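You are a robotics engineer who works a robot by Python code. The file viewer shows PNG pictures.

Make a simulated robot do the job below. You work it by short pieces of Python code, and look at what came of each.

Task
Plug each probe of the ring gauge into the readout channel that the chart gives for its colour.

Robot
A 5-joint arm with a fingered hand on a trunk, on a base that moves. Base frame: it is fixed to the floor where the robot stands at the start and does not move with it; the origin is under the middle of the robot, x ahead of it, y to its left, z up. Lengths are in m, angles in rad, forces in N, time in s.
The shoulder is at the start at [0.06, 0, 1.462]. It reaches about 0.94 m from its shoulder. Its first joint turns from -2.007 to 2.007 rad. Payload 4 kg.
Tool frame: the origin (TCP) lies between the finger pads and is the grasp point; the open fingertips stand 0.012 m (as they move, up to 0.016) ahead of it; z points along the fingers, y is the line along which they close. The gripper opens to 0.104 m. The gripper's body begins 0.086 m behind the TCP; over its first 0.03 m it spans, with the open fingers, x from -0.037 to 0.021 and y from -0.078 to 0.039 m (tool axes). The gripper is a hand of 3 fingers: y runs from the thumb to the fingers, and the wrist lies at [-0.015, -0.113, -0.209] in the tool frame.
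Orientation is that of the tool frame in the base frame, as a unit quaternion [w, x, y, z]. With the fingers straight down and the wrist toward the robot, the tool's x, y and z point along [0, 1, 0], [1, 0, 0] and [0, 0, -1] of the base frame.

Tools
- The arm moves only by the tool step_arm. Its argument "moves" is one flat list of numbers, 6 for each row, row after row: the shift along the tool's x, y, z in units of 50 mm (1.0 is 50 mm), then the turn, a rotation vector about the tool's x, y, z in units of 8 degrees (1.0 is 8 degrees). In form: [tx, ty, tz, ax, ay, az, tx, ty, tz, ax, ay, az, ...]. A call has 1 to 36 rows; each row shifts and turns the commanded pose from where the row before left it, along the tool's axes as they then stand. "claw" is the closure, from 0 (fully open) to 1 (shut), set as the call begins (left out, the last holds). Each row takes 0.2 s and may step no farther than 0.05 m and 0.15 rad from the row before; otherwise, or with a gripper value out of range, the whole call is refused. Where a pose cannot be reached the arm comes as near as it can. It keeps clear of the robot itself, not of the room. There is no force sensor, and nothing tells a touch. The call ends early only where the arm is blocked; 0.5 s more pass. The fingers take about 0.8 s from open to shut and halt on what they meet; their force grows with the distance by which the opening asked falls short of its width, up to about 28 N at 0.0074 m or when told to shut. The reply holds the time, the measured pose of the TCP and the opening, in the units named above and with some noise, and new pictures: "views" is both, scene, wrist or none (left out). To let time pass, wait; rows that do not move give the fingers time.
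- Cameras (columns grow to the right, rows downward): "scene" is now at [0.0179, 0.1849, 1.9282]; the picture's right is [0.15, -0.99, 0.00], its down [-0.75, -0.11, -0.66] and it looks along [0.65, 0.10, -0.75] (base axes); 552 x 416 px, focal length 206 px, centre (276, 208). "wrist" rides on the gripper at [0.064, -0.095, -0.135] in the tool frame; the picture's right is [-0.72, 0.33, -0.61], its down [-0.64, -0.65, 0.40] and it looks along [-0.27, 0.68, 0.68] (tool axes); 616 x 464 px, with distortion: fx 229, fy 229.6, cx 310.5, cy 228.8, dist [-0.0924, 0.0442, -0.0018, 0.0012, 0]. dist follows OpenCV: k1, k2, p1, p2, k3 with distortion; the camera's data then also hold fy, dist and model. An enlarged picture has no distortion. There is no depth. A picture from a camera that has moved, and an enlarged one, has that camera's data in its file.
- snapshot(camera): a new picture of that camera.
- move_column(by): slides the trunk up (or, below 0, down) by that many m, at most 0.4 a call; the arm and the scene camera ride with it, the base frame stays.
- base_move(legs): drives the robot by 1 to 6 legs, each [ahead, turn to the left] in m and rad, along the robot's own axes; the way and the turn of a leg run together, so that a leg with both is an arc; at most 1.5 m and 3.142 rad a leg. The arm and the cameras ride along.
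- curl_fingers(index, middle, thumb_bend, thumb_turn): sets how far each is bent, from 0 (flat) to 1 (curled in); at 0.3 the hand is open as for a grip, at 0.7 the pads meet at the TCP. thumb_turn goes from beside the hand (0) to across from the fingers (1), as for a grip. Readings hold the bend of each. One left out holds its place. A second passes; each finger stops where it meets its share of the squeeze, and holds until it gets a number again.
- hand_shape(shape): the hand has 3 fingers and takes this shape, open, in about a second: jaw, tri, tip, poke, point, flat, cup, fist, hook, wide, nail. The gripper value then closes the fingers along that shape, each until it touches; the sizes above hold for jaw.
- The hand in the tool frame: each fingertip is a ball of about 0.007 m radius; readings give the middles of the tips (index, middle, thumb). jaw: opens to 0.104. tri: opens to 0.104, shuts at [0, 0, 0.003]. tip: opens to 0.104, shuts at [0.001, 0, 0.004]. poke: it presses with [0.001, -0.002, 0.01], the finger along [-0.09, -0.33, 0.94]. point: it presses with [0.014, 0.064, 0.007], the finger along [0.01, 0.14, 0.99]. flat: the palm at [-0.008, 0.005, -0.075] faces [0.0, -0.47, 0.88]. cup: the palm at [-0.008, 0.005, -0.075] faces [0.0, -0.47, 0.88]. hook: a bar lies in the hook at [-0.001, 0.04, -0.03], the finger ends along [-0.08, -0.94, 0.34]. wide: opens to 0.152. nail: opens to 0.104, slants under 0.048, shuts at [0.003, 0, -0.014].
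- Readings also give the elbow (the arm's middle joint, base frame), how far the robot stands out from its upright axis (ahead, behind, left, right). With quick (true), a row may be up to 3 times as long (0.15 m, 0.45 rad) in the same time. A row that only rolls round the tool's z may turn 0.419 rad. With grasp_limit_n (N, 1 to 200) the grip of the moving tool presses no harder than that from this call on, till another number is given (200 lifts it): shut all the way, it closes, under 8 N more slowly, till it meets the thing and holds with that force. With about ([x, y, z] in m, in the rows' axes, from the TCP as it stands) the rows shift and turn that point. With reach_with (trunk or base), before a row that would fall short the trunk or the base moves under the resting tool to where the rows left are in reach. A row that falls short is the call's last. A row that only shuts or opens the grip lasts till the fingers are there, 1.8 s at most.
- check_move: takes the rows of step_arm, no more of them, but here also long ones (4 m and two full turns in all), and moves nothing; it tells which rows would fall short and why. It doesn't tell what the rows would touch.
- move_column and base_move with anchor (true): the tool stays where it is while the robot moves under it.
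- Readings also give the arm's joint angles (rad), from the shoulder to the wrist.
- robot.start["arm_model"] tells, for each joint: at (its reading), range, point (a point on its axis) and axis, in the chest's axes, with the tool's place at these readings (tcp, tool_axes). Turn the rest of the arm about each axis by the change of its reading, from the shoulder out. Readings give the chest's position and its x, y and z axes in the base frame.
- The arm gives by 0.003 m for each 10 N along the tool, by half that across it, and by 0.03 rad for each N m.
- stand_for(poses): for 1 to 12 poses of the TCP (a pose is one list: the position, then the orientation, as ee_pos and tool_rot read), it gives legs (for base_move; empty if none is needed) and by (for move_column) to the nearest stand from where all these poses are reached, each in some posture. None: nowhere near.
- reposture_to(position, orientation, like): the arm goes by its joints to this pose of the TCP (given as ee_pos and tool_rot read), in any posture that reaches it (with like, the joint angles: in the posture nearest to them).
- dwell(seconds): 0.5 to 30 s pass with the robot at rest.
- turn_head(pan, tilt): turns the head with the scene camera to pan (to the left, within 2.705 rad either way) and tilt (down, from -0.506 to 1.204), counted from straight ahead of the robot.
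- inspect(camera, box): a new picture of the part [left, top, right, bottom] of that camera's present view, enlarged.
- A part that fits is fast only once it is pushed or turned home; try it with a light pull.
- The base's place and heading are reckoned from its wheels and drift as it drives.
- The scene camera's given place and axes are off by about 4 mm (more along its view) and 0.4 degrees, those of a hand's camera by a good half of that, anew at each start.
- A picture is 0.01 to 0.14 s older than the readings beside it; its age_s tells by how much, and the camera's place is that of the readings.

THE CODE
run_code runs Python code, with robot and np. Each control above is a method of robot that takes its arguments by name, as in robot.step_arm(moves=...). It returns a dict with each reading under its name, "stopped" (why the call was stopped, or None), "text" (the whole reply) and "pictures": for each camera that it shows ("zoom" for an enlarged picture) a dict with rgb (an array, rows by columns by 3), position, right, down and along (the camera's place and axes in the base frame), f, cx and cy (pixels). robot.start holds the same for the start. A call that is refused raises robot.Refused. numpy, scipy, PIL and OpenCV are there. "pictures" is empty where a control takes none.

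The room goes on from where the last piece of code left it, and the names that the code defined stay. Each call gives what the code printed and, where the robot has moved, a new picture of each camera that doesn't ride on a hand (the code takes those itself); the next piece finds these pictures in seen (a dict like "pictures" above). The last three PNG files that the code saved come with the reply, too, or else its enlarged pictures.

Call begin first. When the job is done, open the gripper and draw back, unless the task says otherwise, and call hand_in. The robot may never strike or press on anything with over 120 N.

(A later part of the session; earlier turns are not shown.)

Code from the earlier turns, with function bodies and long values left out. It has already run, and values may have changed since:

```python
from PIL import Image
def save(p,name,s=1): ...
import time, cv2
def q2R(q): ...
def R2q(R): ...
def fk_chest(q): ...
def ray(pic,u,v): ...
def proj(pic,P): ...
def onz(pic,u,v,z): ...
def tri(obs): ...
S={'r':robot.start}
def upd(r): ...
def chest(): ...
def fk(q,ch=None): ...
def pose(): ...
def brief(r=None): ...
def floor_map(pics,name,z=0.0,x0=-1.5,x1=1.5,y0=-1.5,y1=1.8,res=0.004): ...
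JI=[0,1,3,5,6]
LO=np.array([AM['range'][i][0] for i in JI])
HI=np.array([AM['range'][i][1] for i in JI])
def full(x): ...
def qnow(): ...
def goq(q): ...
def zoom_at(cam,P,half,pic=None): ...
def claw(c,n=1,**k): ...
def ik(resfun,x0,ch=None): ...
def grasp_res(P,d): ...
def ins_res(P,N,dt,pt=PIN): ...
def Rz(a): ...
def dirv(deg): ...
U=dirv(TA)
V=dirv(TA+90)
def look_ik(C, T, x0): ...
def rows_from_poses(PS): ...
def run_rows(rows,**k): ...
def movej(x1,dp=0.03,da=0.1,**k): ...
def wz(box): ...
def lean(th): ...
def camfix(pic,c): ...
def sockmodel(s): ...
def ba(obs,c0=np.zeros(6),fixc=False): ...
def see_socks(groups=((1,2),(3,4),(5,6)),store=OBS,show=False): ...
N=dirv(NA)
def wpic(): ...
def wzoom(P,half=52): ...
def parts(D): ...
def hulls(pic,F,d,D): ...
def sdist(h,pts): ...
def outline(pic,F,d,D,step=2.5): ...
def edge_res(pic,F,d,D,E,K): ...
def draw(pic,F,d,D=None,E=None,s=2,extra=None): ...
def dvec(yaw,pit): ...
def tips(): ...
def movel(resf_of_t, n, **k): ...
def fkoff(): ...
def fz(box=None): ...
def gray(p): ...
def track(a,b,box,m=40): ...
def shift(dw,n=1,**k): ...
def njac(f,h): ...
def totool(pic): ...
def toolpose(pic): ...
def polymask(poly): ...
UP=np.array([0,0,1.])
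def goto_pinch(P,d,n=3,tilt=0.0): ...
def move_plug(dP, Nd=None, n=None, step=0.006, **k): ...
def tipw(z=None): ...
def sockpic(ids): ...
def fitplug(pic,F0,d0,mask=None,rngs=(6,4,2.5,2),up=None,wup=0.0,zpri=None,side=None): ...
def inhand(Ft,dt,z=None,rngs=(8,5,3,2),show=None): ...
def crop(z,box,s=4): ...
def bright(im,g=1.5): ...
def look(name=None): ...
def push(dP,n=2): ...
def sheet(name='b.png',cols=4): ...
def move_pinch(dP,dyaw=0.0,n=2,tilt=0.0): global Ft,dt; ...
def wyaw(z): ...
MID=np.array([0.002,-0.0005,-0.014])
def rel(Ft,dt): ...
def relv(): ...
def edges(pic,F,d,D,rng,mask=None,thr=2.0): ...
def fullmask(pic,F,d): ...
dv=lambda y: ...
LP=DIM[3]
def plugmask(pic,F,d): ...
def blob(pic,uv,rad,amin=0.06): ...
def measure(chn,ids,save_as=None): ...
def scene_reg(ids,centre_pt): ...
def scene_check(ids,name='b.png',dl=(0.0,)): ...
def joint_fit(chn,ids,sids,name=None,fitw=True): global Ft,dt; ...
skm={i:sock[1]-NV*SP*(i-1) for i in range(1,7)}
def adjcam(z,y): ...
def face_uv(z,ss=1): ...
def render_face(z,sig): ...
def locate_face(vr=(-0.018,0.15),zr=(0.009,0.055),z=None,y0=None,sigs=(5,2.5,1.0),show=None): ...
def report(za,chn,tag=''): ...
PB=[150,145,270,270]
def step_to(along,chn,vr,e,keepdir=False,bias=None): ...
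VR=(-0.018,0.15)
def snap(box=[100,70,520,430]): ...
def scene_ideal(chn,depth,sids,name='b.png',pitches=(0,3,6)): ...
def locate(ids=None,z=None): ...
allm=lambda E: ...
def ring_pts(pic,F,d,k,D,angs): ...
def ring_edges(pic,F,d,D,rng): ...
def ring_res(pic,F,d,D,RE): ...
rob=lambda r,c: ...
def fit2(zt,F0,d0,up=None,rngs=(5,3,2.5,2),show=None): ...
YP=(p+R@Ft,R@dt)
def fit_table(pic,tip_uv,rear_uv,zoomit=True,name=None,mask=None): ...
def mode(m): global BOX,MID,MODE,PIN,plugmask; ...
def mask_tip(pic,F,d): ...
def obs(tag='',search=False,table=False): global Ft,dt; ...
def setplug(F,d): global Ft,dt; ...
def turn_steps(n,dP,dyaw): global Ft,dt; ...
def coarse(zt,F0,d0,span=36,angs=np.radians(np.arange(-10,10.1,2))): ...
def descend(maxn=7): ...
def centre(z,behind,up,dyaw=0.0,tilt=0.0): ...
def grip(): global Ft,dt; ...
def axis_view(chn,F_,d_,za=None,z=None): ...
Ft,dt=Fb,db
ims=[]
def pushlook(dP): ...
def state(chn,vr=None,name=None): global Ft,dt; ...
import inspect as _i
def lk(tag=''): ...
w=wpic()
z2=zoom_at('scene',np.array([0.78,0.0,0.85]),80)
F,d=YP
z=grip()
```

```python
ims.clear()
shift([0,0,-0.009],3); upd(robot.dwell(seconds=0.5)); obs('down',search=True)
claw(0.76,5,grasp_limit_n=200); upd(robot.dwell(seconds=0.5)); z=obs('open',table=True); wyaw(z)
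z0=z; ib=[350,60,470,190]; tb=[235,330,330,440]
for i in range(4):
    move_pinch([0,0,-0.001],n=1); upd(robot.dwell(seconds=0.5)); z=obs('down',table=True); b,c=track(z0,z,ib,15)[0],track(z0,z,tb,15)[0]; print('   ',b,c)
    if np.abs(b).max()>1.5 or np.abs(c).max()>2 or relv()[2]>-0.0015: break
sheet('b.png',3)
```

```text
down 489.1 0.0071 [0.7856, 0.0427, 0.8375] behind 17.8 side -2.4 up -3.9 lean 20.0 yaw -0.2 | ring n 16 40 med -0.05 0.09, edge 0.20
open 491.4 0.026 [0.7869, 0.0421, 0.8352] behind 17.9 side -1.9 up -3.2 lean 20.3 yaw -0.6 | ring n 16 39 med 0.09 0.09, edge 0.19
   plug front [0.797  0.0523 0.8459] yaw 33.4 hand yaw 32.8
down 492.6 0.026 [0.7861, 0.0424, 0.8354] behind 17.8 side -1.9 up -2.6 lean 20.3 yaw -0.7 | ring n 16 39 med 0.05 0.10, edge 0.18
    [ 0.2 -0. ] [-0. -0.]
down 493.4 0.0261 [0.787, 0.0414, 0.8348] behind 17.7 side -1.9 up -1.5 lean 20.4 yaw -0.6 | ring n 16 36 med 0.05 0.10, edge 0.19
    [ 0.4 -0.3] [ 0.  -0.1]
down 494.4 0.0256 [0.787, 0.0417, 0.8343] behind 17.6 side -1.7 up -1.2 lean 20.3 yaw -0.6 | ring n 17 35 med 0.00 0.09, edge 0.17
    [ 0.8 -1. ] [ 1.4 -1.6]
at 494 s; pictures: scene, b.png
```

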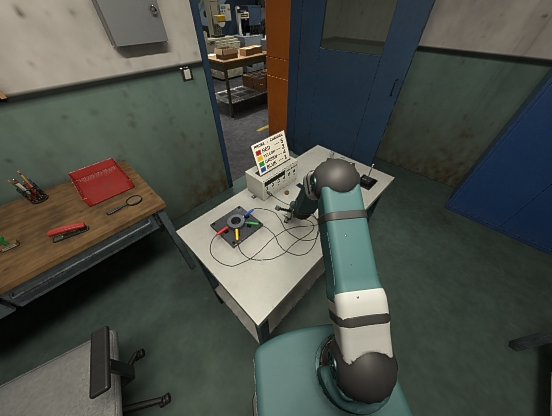

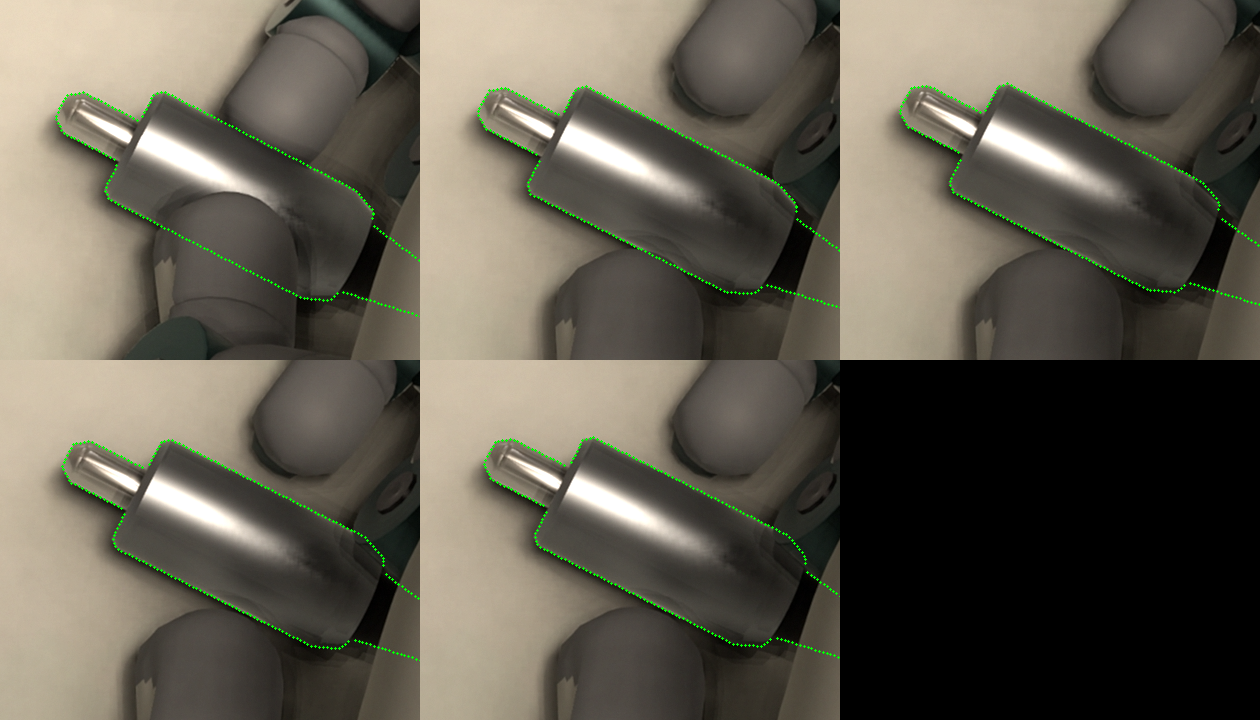

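```python
ims.clear()
z=grip()
claw(1.0,2,grasp_limit_n=9); upd(robot.dwell(seconds=0.6)); obs('9N',search=True)
claw(1.0,2,grasp_limit_n=14); upd(robot.dwell(seconds=0.6)); obs('14N',search=True)
sheet('b.png',3)
x,e=ik(ins_res(skm[2]+0.018*N,N,dt,Ft+LP*dt),qnow()[JI]); print(x.round(3),e)
```

```text
closed 496.9 0.0095 [0.7853, 0.041, 0.8336] behind 17.6 side -1.3 up -1.0 lean 20.6 yaw -3.3 | ring n 16 36 med -0.07 0.10, edge 0.14
up4 497.4 0.0095 [0.7875, 0.0425, 0.8379] behind 17.6 side -1.3 up -1.1 lean 20.4 yaw -3.4 | ring n 16 36 med -0.12 0.10, edge 0.20
up9 499.1 0.0099 [0.787, 0.0415, 0.8413] behind 17.6 side -1.4 up -0.9 lean 20.1 yaw -3.1 | ring n 16 33 med 0.02 0.00, edge 0.14
9N 500.3 0.0095 [0.787, 0.0415, 0.8413] behind 17.9 side -1.4 up -1.3 lean 19.9 yaw -2.6 | ring n 16 40 med -0.19 0.09, edge 0.23
14N 501.6 0.0077 [0.787, 0.0415, 0.8413] behind 18.5 side -2.0 up -1.9 lean 19.4 yaw -2.0 | ring n 16 40 med -0.14 0.10, edge 0.21
[-0.019  1.493  0.215  1.1    1.152] 0.005365228570386918
at 502 s; pictures: scene, b.png
```

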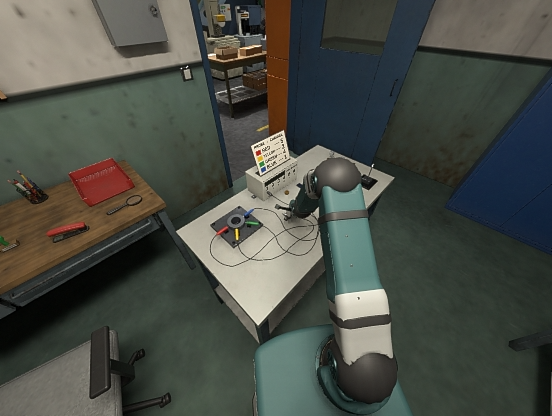

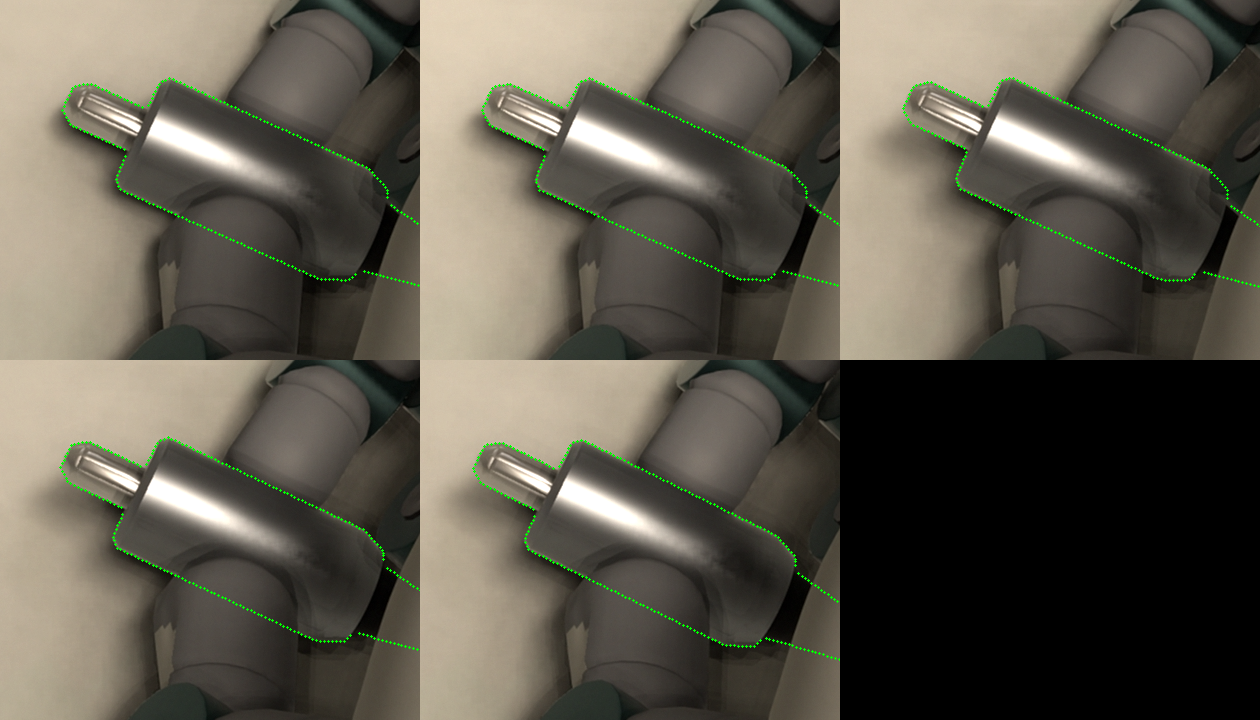

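```python
print(LO,HI)
c,C=chest()
for dz in (0.1,0,-0.1,-0.2,-0.3):
    out=[]
    for al in (-0.04,0,0.016):
        x,e=ik(ins_res(skm[2]+al*N,N,dt,Ft+LP*dt),np.array([-0.02,1.2,0.8,0.7,1.1]),(c+dz*UP,C)); p,R=fk(full(x),(c+dz*UP,C))
        out.append('%s %.4f roll %.0f'%(x.round(2),e,np.degrees(np.arcsin(R[2,1]))))
    print(dz,out)
fw=C[:,0]
for df in (0.02,0.04,0.06):
    out=[]
    for al in (-0.04,0,0.016):
        x,e=ik(ins_res(skm[2]+al*N,N,dt,Ft+LP*dt),np.array([-0.02,1.2,0.8,0.7,1.1]),(c+df*fw,C)); p,R=fk(full(x),(c+df*fw,C))
        out.append('%s %.4f roll %.0f'%(x.round(2),e,np.degrees(np.arcsin(R[2,1]))))
    print('fw',df,out,((c+df*fw)@U).round(3),((c+df*fw)@V).round(3))
```

```text
[-1.9548 -0.3142  0.0349 -2.0071 -3.002 ] [1.9548 2.7053 2.5656 2.0071 3.002 ]
0.1 ['[0.03 1.35 0.79 0.68 1.1 ] 0.0000 roll -27', '[-0.01  1.63  0.21  0.97  1.14] 0.0023 roll -28', '[-0.02  1.64  0.21  0.93  1.15] 0.0109 roll -27']
0 ['[0.03 1.14 0.89 0.79 1.1 ] 0.0000 roll -27', '[-0.01  1.35  0.49  0.99  1.14] 0.0000 roll -28', '[-0.02  1.49  0.21  1.11  1.15] 0.0043 roll -28']
-0.1 ['[0.03 1.01 0.85 0.96 1.1 ] 0.0000 roll -27', '[-0.01  1.27  0.37  1.2   1.14] 0.0000 roll -28', '[-0.02  1.35  0.21  1.23  1.15] 0.0067 roll -27']
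-0.2 ['[0.03 0.98 0.64 1.2  1.1 ] 0.0000 roll -27', '[-0.01  1.21  0.21  1.36  1.14] 0.0094 roll -26', '[-0.02  1.22  0.21  1.32  1.15] 0.0170 roll -25']
-0.3 ['[0.03 1.06 0.21 1.5  1.1 ] 0.0094 roll -26', '[-0.    1.08  0.21  1.39  1.13] 0.0272 roll -23', '[-0.02  1.09  0.21  1.35  1.14] 0.0345 roll -22']
fw 0.02 ['[0.03 1.07 1.05 0.71 1.1 ] 0.0000 roll -27', '[-0.01  1.21  0.77  0.86  1.14] 0.0000 roll -28', '[-0.02  1.29  0.6   0.94  1.15] 0.0000 roll -28'] 0.257 0.339
fw 0.04 ['[0.03 1.   1.18 0.64 1.1 ] 0.0000 roll -27', '[-0.01  1.12  0.95  0.77  1.14] 0.0000 roll -28', '[-0.02  1.18  0.83  0.83  1.15] 0.0000 roll -28'] 0.273 0.326
fw 0.06 ['[0.03 0.94 1.3  0.58 1.1 ] 0.0000 roll -27', '[-0.01  1.04  1.09  0.69  1.14] 0.0000 roll -28', '[-0.02  1.09  1.    0.75  1.15] 0.0000 roll -28'] 0.289 0.314
at 502 s; pictures: none, as the robot has not moved
```

```python
def dtl(lean,yaw): 
    l,y=np.radians(lean),np.radians(yaw); return np.array([np.cos(l)*np.cos(y),np.sin(y),np.sin(l)*np.cos(y)])
def chest_at(bx,by,h,z=None):
    return np.array([bx,by,z or chest()[0][2]]),Rz(h)
def reach(chn,ch,d_,al=0.016,x0=(-0.02,1.2,0.8,0.7,1.1)):
    tp=MID+np.array([0,-0.0015,0.001])+(0.018+LP)*d_
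    x,e=ik(ins_res(skm[chn]+al*N,N,d_,tp),np.array(x0),ch); p,R=fk(full(x),ch)
    return x,e,np.degrees(np.arcsin(R[2,1]))
for le,ya in ((19.4,-2),(19.4,2),(22,-2),(22,2),(25,0)):
    x,e,r=reach(2,chest(),dtl(le,ya)); print(le,ya,x.round(2),round(e,4),round(r))
c,C=chest()
for du,dv in ((0,-0.02),(0,-0.04),(0.01,-0.02),(0.01,0),(0,-0.08)):
    x,e,r=reach(2,(c+du*U+dv*V-0.03*UP,C),dt); print('du,dv',du,dv,x.round(2),round(e,4),round(r))
for dh in (0.3,0.15,-0.15,-0.3):
    x,e,r=reach(2,(c-0.03*UP,Rz(dh)@C),dt); print('dh',dh,x.round(2),round(e,4),round(r))
```

```text
19.4 -2 [-0.02  1.49  0.21  1.11  1.15] 0.0041 -28
19.4 2 [-0.02  1.4   0.39  0.98  1.09] 0.0 -26
22 -2 [-0.02  1.4   0.41  0.98  1.18] 0.0 -27
22 2 [-0.02  1.31  0.6   0.83  1.11] 0.0 -24
25 0 [-0.02  1.27  0.68  0.76  1.17] 0.0 -25
du,dv 0 -0.02 [-0.04  1.33  0.44  1.07  1.17] 0.0 -29
du,dv 0 -0.04 [-0.06  1.24  0.63  0.98  1.2 ] 0.0 -29
du,dv 0.01 -0.02 [-0.03  1.25  0.6   0.99  1.17] 0.0 -29
du,dv 0.01 0 [-0.01  1.37  0.36  1.1   1.14] 0.0 -28
du,dv 0 -0.08 [-0.11  1.12  0.85  0.88  1.24] 0.0 -30
dh 0.3 [0.3  1.45 0.21 1.14 1.13] 0.0047 -27
dh 0.15 [0.14 1.45 0.21 1.15 1.14] 0.0039 -27
dh -0.15 [-0.18  1.45  0.21  1.15  1.16] 0.0048 -28
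dh -0.3 [-0.34  1.45  0.21  1.14  1.18] 0.0066 -28
at 502 s; pictures: none, as the robot has not moved
```

```python
shift([0,0,0.02],4)
r=upd(robot.turn_head(pan=0.5,tilt=1.2)); pic=r['pictures']['scene']
im=cv2.resize(bright(pic['rgb'],1.6),None,fx=3,fy=3,interpolation=cv2.INTER_CUBIC)
b=np.array(S['r']['robot x, y, heading']); 
def dots(Ps,col):
    for q in proj(pic,np.array(Ps)): cv2.circle(im,(int((q[0]+.5)*3),int((q[1]+.5)*3)),1,col,-1)
dots([[b[0]+0.287*np.cos(a),b[1]+0.287*np.sin(a),0.0] for a in np.linspace(0,6.28,120)],(255,0,0))
dots([[b[0]+0.287*np.cos(a),b[1]+0.287*np.sin(a),0.3] for a in np.linspace(0,6.28,120)],(255,128,0))
dots([0.56*U+0.34*V+z*UP for z in np.linspace(0,0.84,43)],(0,255,0))
dots([0.56*U+v*V for v in np.linspace(-0.3,0.5,41)],(0,255,255))
Image.fromarray(im).save('a.png')
```

```text
at 504 s; pictures: scene, a.png
```

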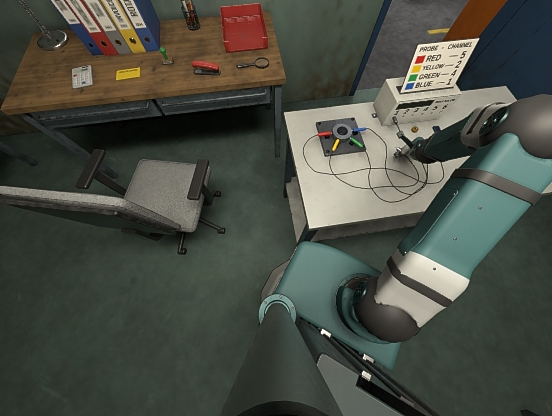

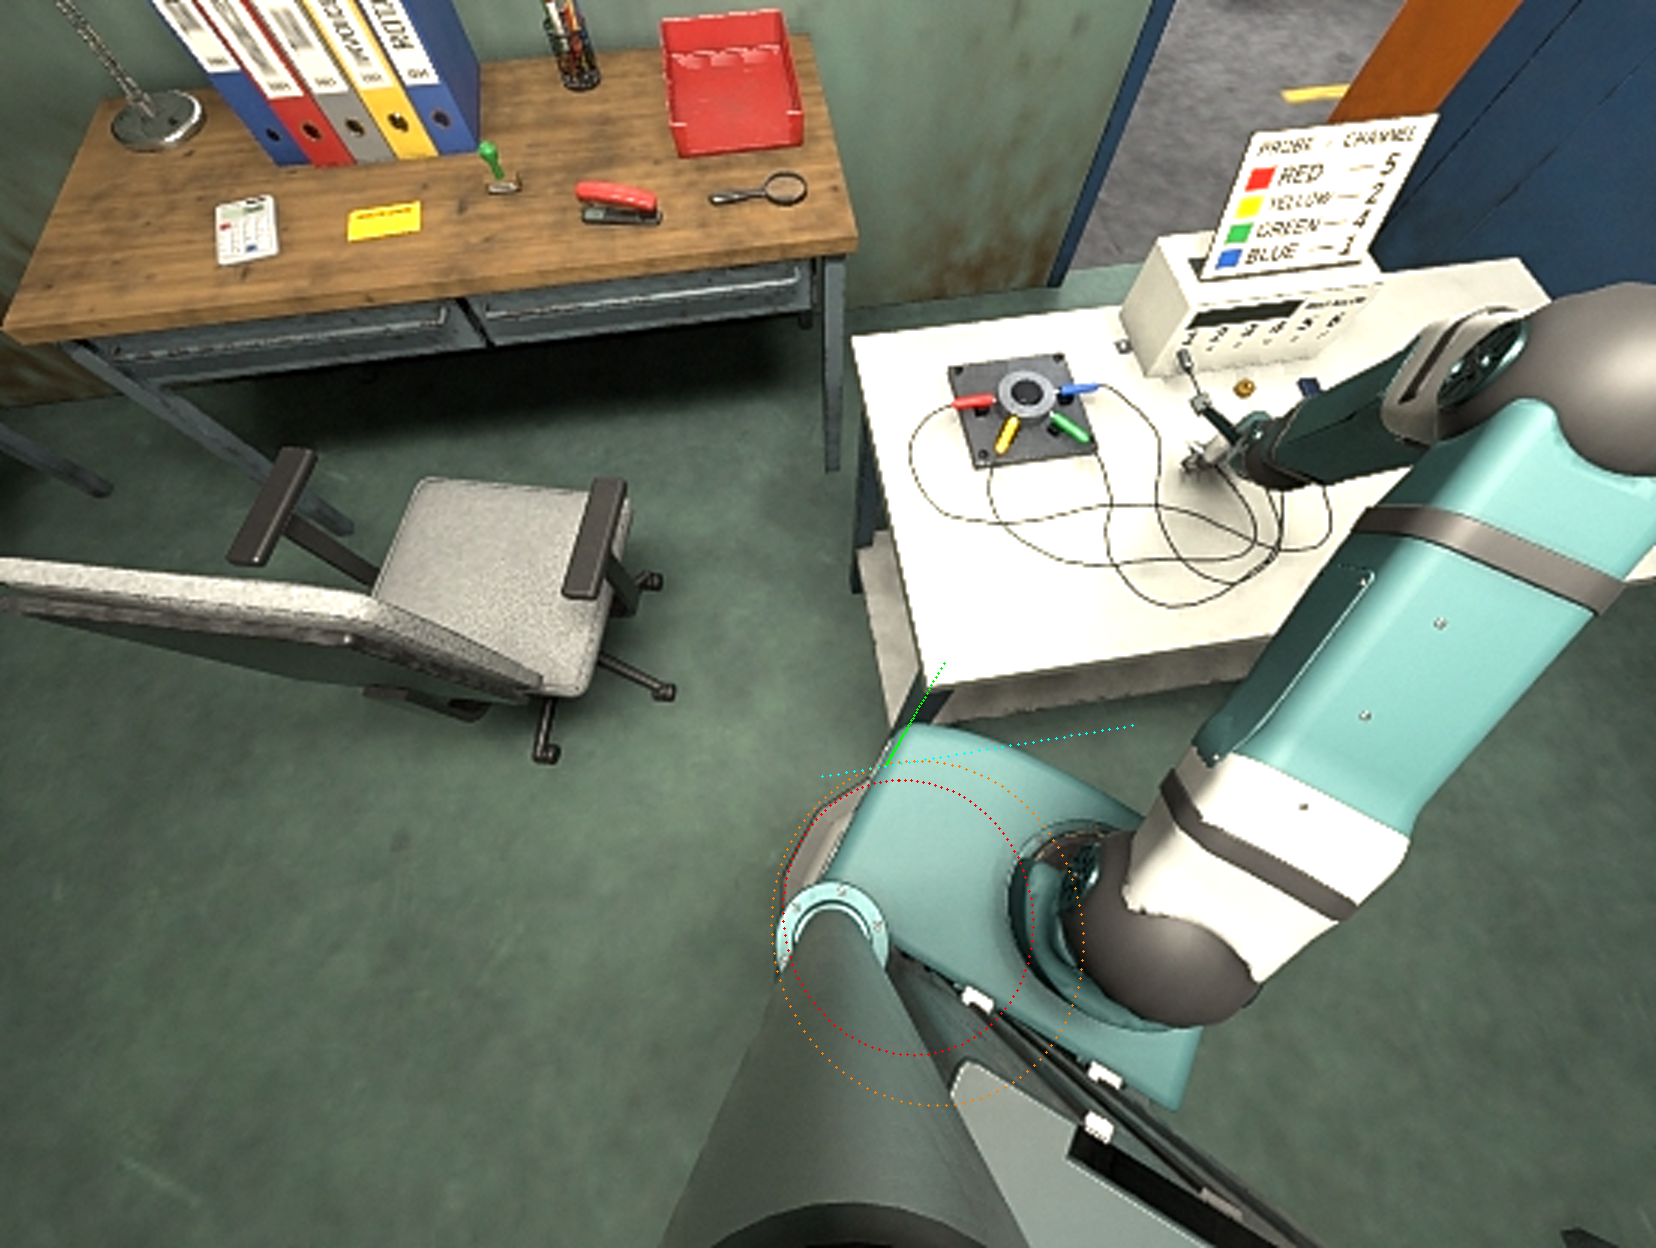

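```python
shift([0,0,0.02],4)
upd(robot.turn_head(pan=0.3,tilt=0.85))
r=upd(robot.base_move(legs=[[-0.03,0]])); print(r['stopped'],r['robot x, y, heading'],r['ee_pos'])
r=upd(robot.base_move(legs=[[0,-0.45]],anchor=True)); print(r['stopped'],r['robot x, y, heading'],r['ee_pos'],qnow().round(3))
r=upd(robot.base_move(legs=[[0.06,0]])); print(r['stopped'],r['robot x, y, heading'],r['ee_pos'])
b=np.array(r['robot x, y, heading']); print(np.r_[b[:2],0]@U,np.r_[b[:2],0]@V, chest()[0])
upd(robot.dwell(seconds=0.7))
ims.clear(); obs('moved',search=True); sheet('b.png',1)
x,e,rl=reach(2,chest(),dt); print(x.round(2),e,rl)
```

```text
None [0.163, 0.3939, -0.531] [0.7599, 0.0573, 0.8835]
None [0.1663, 0.3911, -0.719] [0.7605, 0.0561, 0.8834] [-0.164  0.74   0.     1.817  0.    -0.136  0.565]
None [0.2138, 0.3566, -0.707] [0.806, 0.0149, 0.8823]
0.25737827125298995 0.32654314490863584 [0.2139 0.3554 1.1225]
moved 512.5 0.0072 [0.8057, 0.0153, 0.8826] behind 18.3 side -1.7 up -1.8 lean 18.6 yaw 1.3 | ring n 17 35 med 0.01 -0.00, edge 0.21
[-0.23  1.23  0.72  0.85  1.12] 8.028315887086075e-12 -27.156336892483534
at 512 s; pictures: scene, b.png
```

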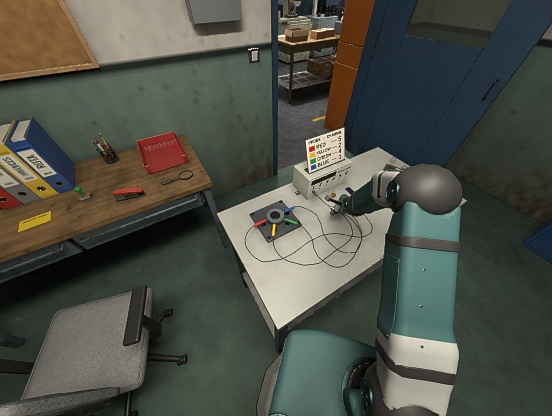

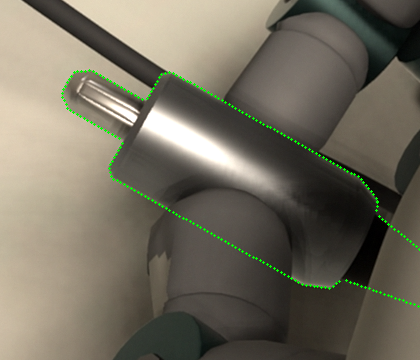

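```python
z=fz(); T=tipw(z); print(T)
T=T[0] if isinstance(T,tuple) else T
move_plug(skm[2]-0.045*N+0.012*UP-T,N); upd(robot.dwell(seconds=0.7))
ims.clear(); obs('front',search=True)
za,y,er=locate_face(VR,sigs=(9,5,2.5,1.0),show='c.png'); print((y*1e3).round(1),er); e,dw=report(za,2)
sheet('b.png',1)
w=wpic(); Image.fromarray(cv2.resize(w['rgb'],None,fx=2,fy=2,interpolation=cv2.INTER_CUBIC)).save('a.png')
```

```text
(array([0.8254, 0.0308, 0.895 ]), array([0.8483, 0.5282, 0.0361]))
front 518.1 0.0076 [0.8789, -0.0058, 0.891] behind 17.8 side -1.1 up -2.8 lean 19.1 yaw 0.0 | ring n 17 25 med -0.05 -0.01, edge 0.66
[-0.9 -3.6  0.   0.8 -2.1 -1.8] 0.865962694473185
 tip-socket mm: along -47.48 left -0.33 up 12.93 | yaw 1.2 pitch 0.2
at 518 s; pictures: scene, c.png, b.png, a.png
```

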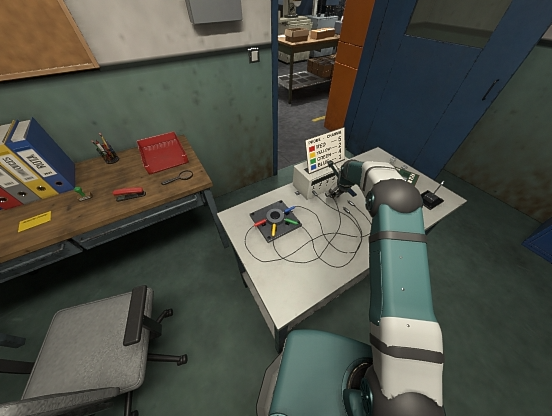

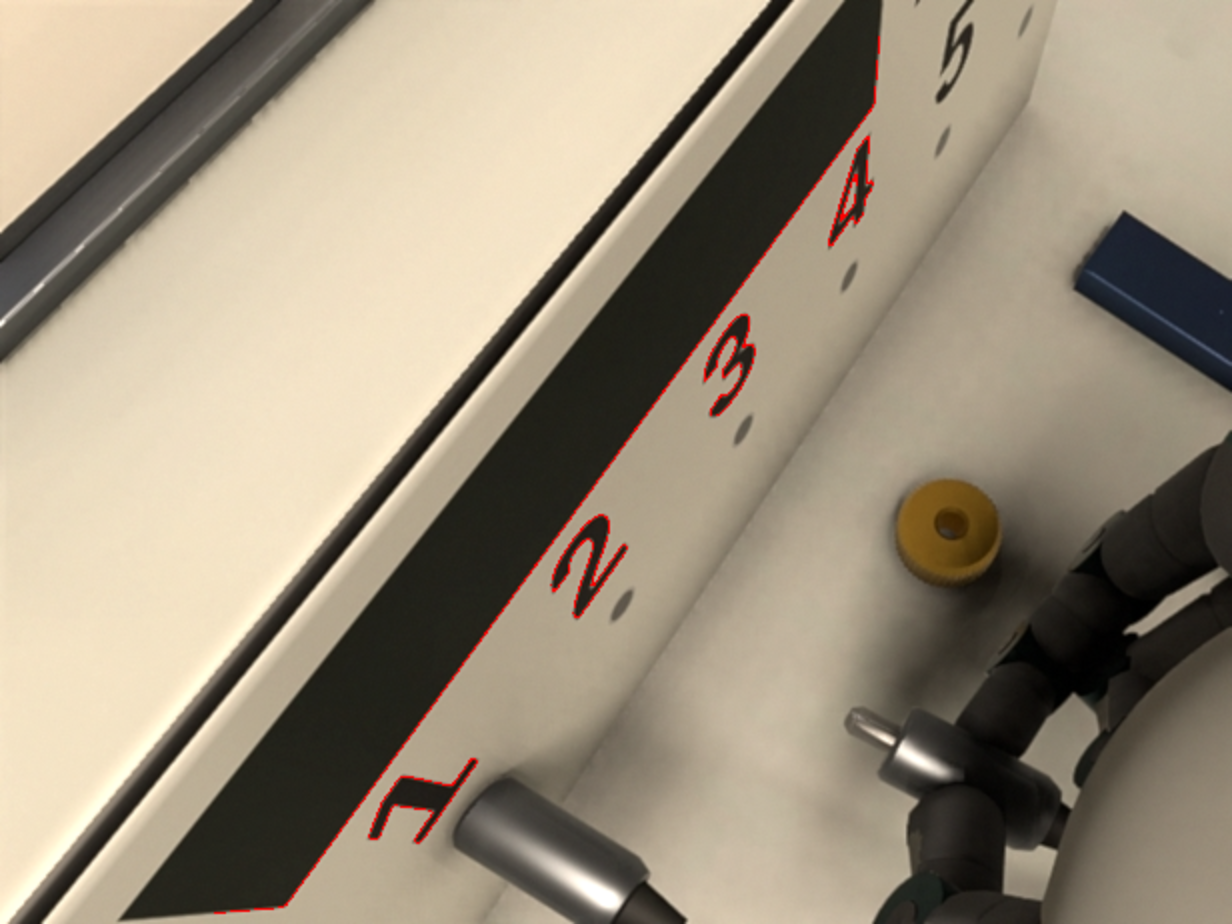

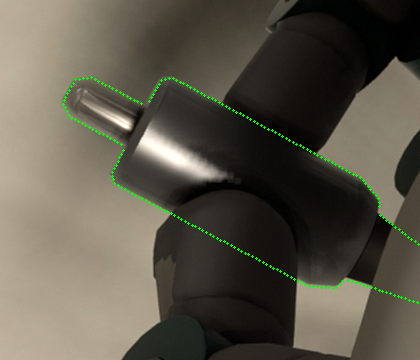

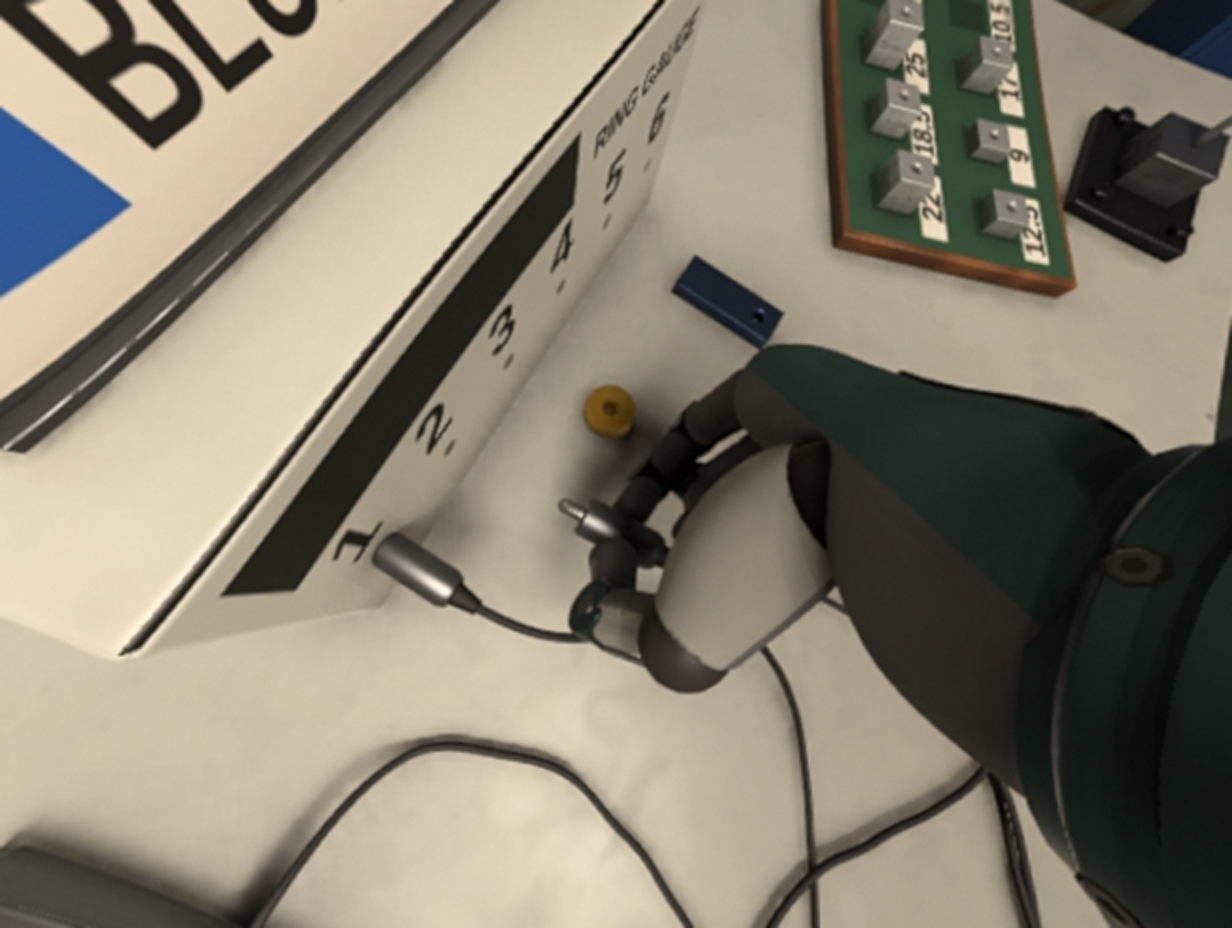

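```python
ims.clear(); obs('again',search=True); e,dw=report(za,2)
zref=fz()
e,dw=step_to(-0.025,2,VR,e); obs('25',search=True); e,dw=report(S['za'],2)
zref=fz()
e,dw=step_to(-0.012,2,VR,e); obs('12',search=True); e,dw=report(S['za'],2)
sheet('b.png',3)
Image.fromarray(axis_view(2,Ft,dt)).save('a.png')
w=wpic(); Image.fromarray(cv2.resize(w['rgb'],None,fx=2,fy=2,interpolation=cv2.INTER_CUBIC)).save('c.png')
```

```text
again 518.1 0.0076 [0.8789, -0.0058, 0.891] behind 17.8 side -1.1 up -2.8 lean 19.1 yaw 0.0 | ring n 17 25 med 0.01 -0.01, edge 0.55
 tip-socket mm: along -47.48 left -0.33 up 12.89 | yaw 1.2 pitch 0.2
   adj [-1.5 -3.5  2.3  0.1 -2.  -4.1] res 0.93 plug in hand (array([-0.8, 10.1]), 0.93) [0.9022, -0.0035, 0.8779]
 tip-socket mm: along -25.02 left -0.81 up -0.06 | yaw -0.1 pitch 0.1
25 520.5 0.0081 [0.9022, -0.0035, 0.8779] behind 17.6 side -1.8 up -2.4 lean 17.9 yaw -2.4 | ring n 18 25 med -0.01 -0.03, edge 0.19
 tip-socket mm: along -25.18 left 0.45 up 1.66 | yaw 1.5 pitch 2.3
   adj [ -5.6  -4.    4.6  12.5 -15.3  -2.3] res 1.32 plug in hand (array([-1.6,  2.2]), 0.94) [0.9144, 0.0008, 0.8778]
 tip-socket mm: along -11.71 left 1.33 up 4.55 | yaw -0.3 pitch 0.9
12 522.3 0.0074 [0.9144, 0.0008, 0.8778] behind 17.7 side -1.7 up -2.8 lean 17.7 yaw -3.3 | ring n 14 25 med 0.00 0.00, edge 0.23
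 tip-socket mm: along -11.68 left 1.68 up 4.37 | yaw 0.3 pitch 1.6
at 522 s; pictures: scene, b.png, a.png, c.png
```

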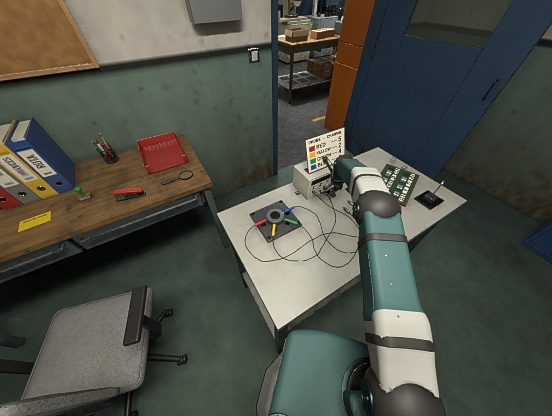

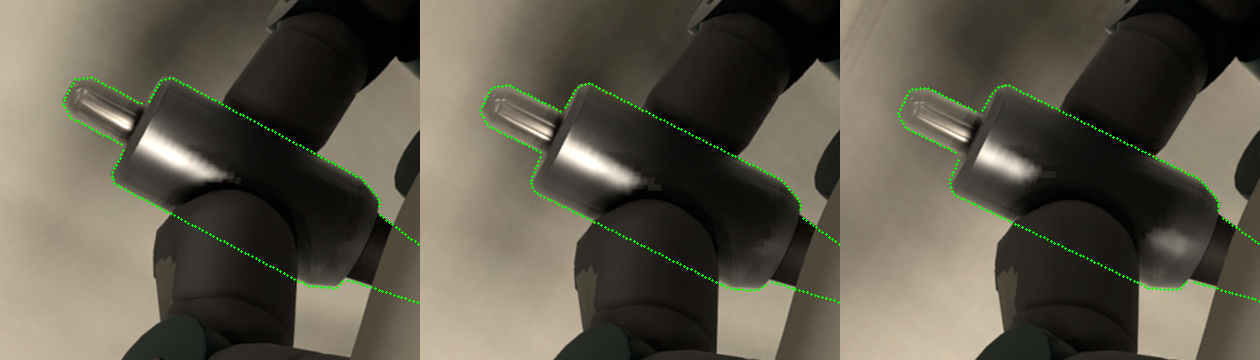

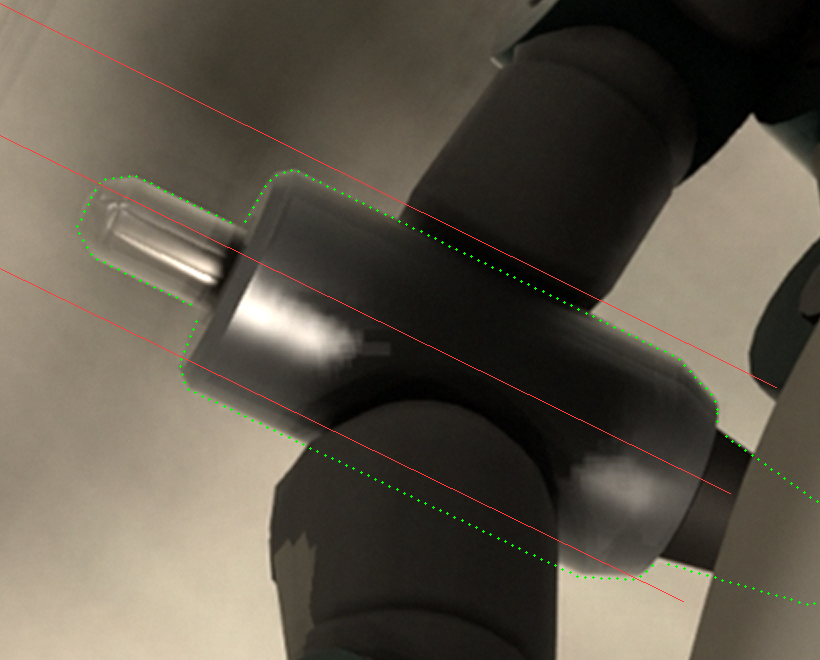

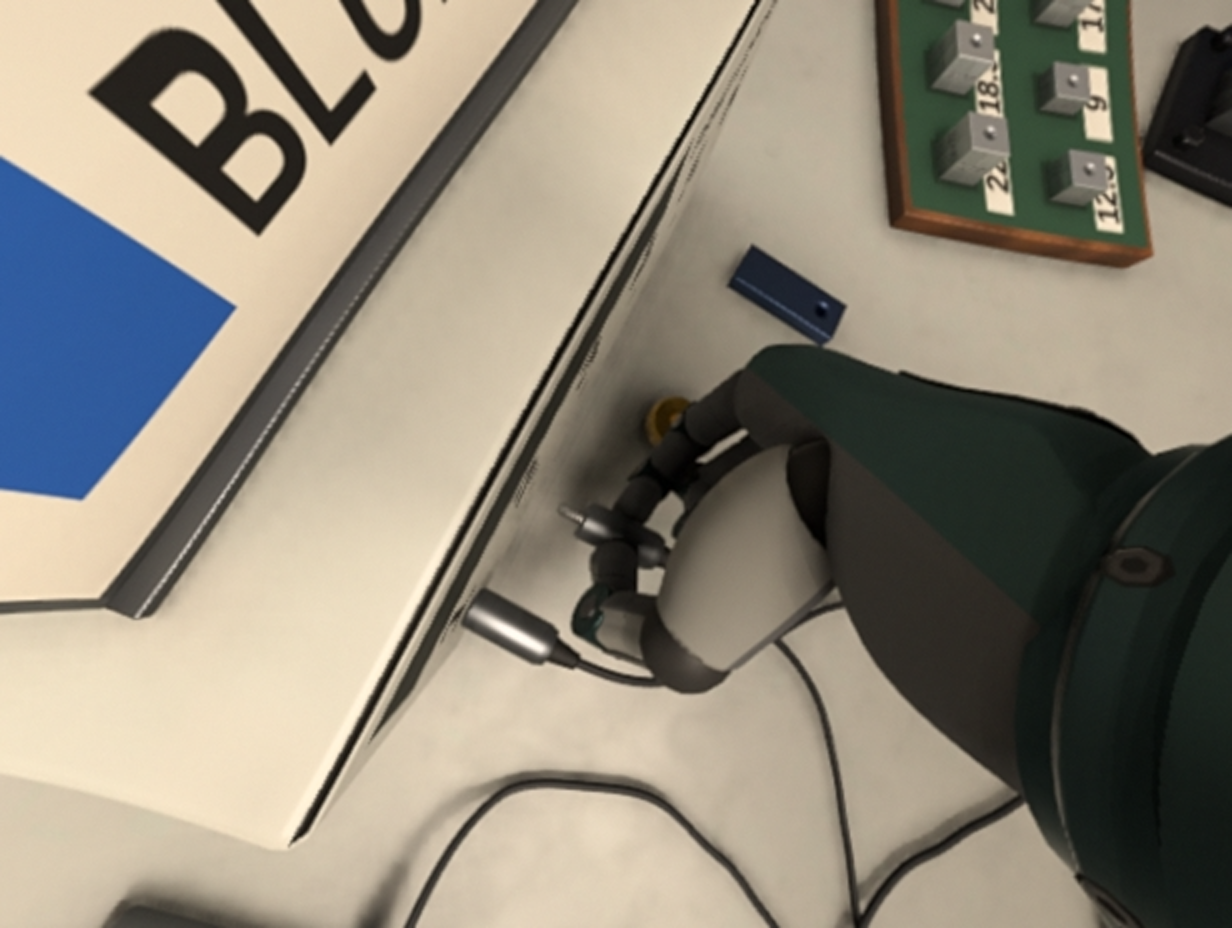

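```python
ims.clear()
move_plug(-0.014*N,None,step=0.004); upd(robot.dwell(seconds=0.7))
for k in range(2):
    obs('26',search=True); za,y,er=locate_face(VR,sigs=(5,2.5,1.0)); print((y*1e3).round(1),round(er,2)); e,dw=report(za,2)
    za,y,er=locate_face((-0.018,0.11),sigs=(5,2.5,1.0)); print((y*1e3).round(1),round(er,2)); e,dw=report(za,2)
    upd(robot.dwell(seconds=1.0))
sheet('b.png',2)
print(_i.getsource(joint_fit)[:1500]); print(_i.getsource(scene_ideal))
z2=zoom_at('scene',skm[2]-0.02*N,46); Image.fromarray(cv2.resize(bright(z2['rgb'],1.3),None,fx=2,fy=2,interpolation=cv2.INTER_CUBIC)).save('a.png')
```

```text
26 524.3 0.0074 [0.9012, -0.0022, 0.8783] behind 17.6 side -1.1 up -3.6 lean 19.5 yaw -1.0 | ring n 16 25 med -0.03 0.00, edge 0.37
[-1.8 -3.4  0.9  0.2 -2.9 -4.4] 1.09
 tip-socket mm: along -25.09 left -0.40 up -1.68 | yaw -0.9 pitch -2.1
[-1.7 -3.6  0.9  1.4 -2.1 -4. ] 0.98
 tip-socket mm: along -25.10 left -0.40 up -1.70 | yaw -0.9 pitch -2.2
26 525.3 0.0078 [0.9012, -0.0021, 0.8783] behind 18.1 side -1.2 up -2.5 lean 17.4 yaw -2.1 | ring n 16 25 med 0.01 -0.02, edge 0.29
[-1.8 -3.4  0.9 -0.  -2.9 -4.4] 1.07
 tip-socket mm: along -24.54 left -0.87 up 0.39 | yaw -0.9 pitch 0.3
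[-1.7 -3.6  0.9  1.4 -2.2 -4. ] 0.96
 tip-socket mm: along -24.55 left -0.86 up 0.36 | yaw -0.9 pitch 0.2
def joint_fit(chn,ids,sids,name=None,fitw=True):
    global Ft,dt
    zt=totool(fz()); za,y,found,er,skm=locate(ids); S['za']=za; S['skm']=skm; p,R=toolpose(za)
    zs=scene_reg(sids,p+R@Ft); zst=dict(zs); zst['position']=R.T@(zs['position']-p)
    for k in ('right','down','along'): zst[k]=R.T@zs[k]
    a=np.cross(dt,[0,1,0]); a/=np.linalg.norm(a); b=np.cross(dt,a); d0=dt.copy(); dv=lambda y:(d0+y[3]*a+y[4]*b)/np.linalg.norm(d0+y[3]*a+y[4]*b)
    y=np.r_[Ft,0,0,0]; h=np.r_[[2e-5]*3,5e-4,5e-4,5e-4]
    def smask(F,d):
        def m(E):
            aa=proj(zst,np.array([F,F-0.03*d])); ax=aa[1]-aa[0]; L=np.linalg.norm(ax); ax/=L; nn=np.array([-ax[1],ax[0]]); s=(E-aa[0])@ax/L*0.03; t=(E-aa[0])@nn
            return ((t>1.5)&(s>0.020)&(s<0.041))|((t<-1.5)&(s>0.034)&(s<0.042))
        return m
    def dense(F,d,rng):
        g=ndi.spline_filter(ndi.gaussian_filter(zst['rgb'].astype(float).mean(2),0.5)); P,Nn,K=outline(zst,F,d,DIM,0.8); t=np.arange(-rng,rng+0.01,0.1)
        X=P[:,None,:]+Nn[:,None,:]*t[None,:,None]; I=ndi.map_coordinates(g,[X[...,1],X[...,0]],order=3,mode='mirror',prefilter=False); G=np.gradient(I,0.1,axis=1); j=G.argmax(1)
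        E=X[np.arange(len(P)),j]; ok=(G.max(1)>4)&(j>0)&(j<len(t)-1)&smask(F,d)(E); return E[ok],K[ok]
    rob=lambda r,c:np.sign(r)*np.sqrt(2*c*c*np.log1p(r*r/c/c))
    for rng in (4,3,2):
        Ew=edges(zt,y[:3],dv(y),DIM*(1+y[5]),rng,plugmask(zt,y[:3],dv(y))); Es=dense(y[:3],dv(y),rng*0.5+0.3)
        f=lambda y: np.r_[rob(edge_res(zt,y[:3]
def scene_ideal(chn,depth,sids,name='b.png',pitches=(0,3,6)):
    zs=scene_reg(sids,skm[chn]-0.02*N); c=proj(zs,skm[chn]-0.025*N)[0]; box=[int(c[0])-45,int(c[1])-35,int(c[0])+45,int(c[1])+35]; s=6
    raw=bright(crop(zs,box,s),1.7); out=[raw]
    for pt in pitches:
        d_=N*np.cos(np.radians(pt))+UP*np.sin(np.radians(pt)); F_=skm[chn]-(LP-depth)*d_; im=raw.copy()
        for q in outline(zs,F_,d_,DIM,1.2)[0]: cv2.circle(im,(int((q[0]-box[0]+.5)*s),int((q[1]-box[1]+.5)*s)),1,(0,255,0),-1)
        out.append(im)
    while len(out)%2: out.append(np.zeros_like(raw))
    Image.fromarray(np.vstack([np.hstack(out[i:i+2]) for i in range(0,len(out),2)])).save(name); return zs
at 526 s; pictures: scene, b.png, a.png
```

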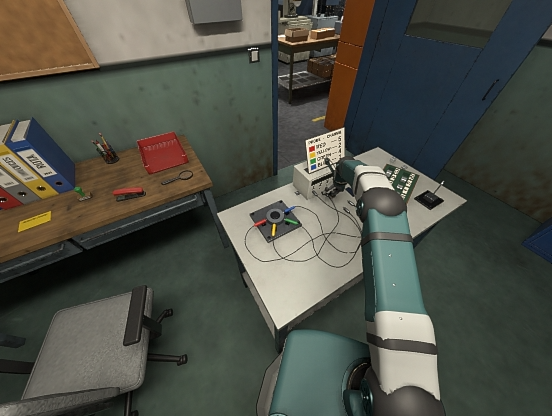

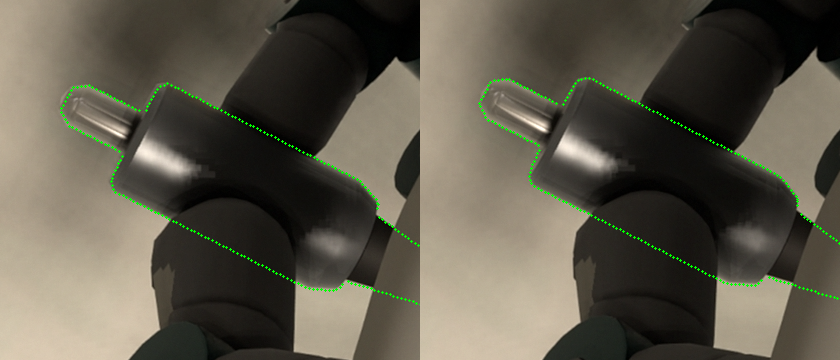

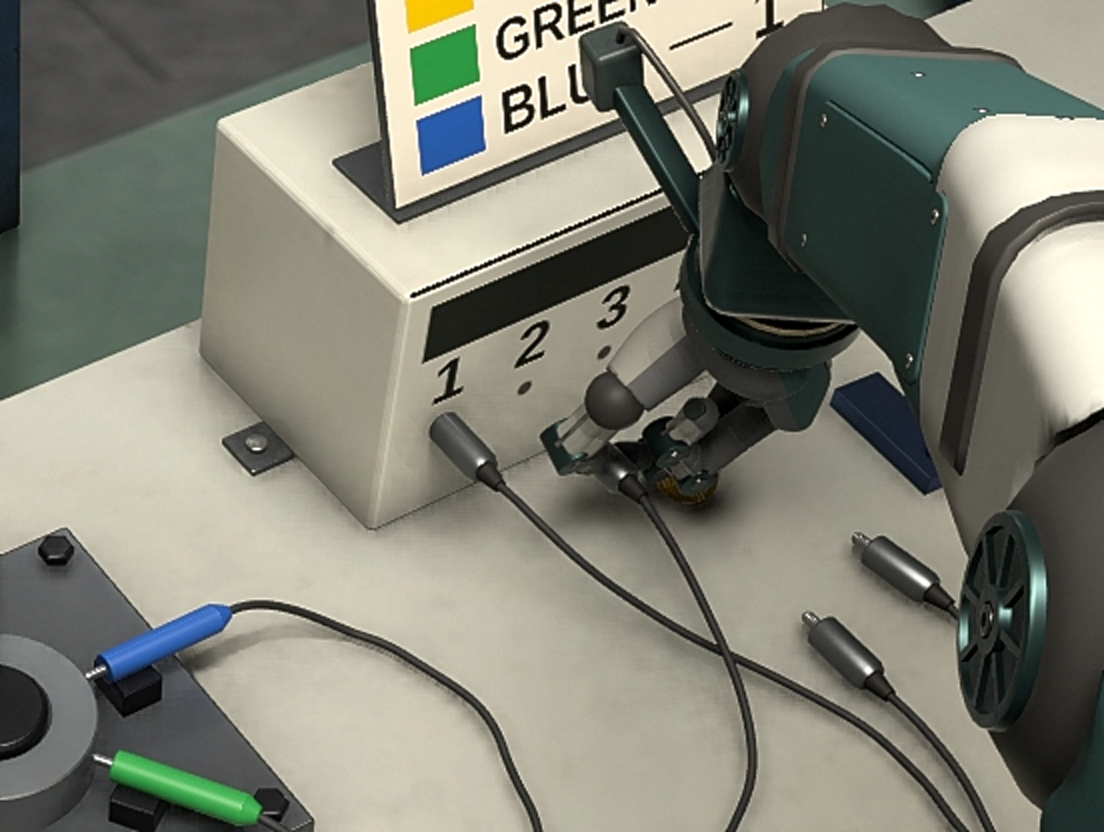

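```python
ims.clear()
claw(1.0,2,grasp_limit_n=20); upd(robot.dwell(seconds=0.8))
za,y,er=locate_face(VR,sigs=(5,2.5,1.0)); print((y*1e3).round(1),round(er,2))
zref=fz()
for k in range(6):
    z=obs('t',search=True); e,dw=report(za,2); print(track(zref,z,PB,30)); upd(robot.dwell(seconds=0.7))
sheet('b.png',3)
```

```text
[-1.8 -3.4  0.9 -0.1 -2.9 -4.4] 1.05
t 527.7 0.0077 [0.9012, -0.0022, 0.8783] behind 18.2 side -1.1 up -2.5 lean 17.0 yaw -2.3 | ring n 14 25 med -0.00 -0.01, edge 0.36
 tip-socket mm: along -24.39 left -1.03 up 0.58 | yaw -1.0 pitch 0.7
(array([ 0., -0.]), 1.0)
t 528.4 0.0077 [0.9012, -0.0021, 0.8783] behind 18.2 side -1.1 up -2.5 lean 17.0 yaw -2.3 | ring n 17 25 med 0.00 -0.00, edge 0.38
 tip-socket mm: along -24.40 left -1.04 up 0.54 | yaw -1.0 pitch 0.7
(array([ 0., -0.]), 1.0)
t 529.1 0.0077 [0.9012, -0.0022, 0.8783] behind 18.2 side -1.1 up -2.5 lean 17.0 yaw -2.3 | ring n 17 25 med -0.01 -0.01, edge 0.37
 tip-socket mm: along -24.39 left -1.03 up 0.58 | yaw -1.0 pitch 0.7
(array([ 0., -0.]), 1.0)
t 529.8 0.0077 [0.9012, -0.0022, 0.8783] behind 18.2 side -1.1 up -2.5 lean 17.0 yaw -2.3 | ring n 15 25 med -0.09 -0.00, edge 0.37
 tip-socket mm: along -24.39 left -1.03 up 0.59 | yaw -1.0 pitch 0.7
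(array([ 0., -0.]), 1.0)
t 530.5 0.0077 [0.9012, -0.0022, 0.8783] behind 18.2 side -1.1 up -2.5 lean 17.1 yaw -2.3 | ring n 17 25 med 0.00 -0.01, edge 0.37
 tip-socket mm: along -24.40 left -1.04 up 0.52 | yaw -1.0 pitch 0.7
(array([ 0., -0.]), 1.0)
t 531.2 0.0077 [0.9012, -0.0022, 0.8784] behind 18.2 side -1.1 up -2.5 lean 17.1 yaw -2.3 | ring n 13 25 med 0.01 0.01, edge 0.38
 tip-socket mm: along -24.40 left -1.04 up 0.52 | yaw -1.0 pitch 0.7
(array([ 0., -0.]), 1.0)
at 532 s; pictures: scene, b.png
```

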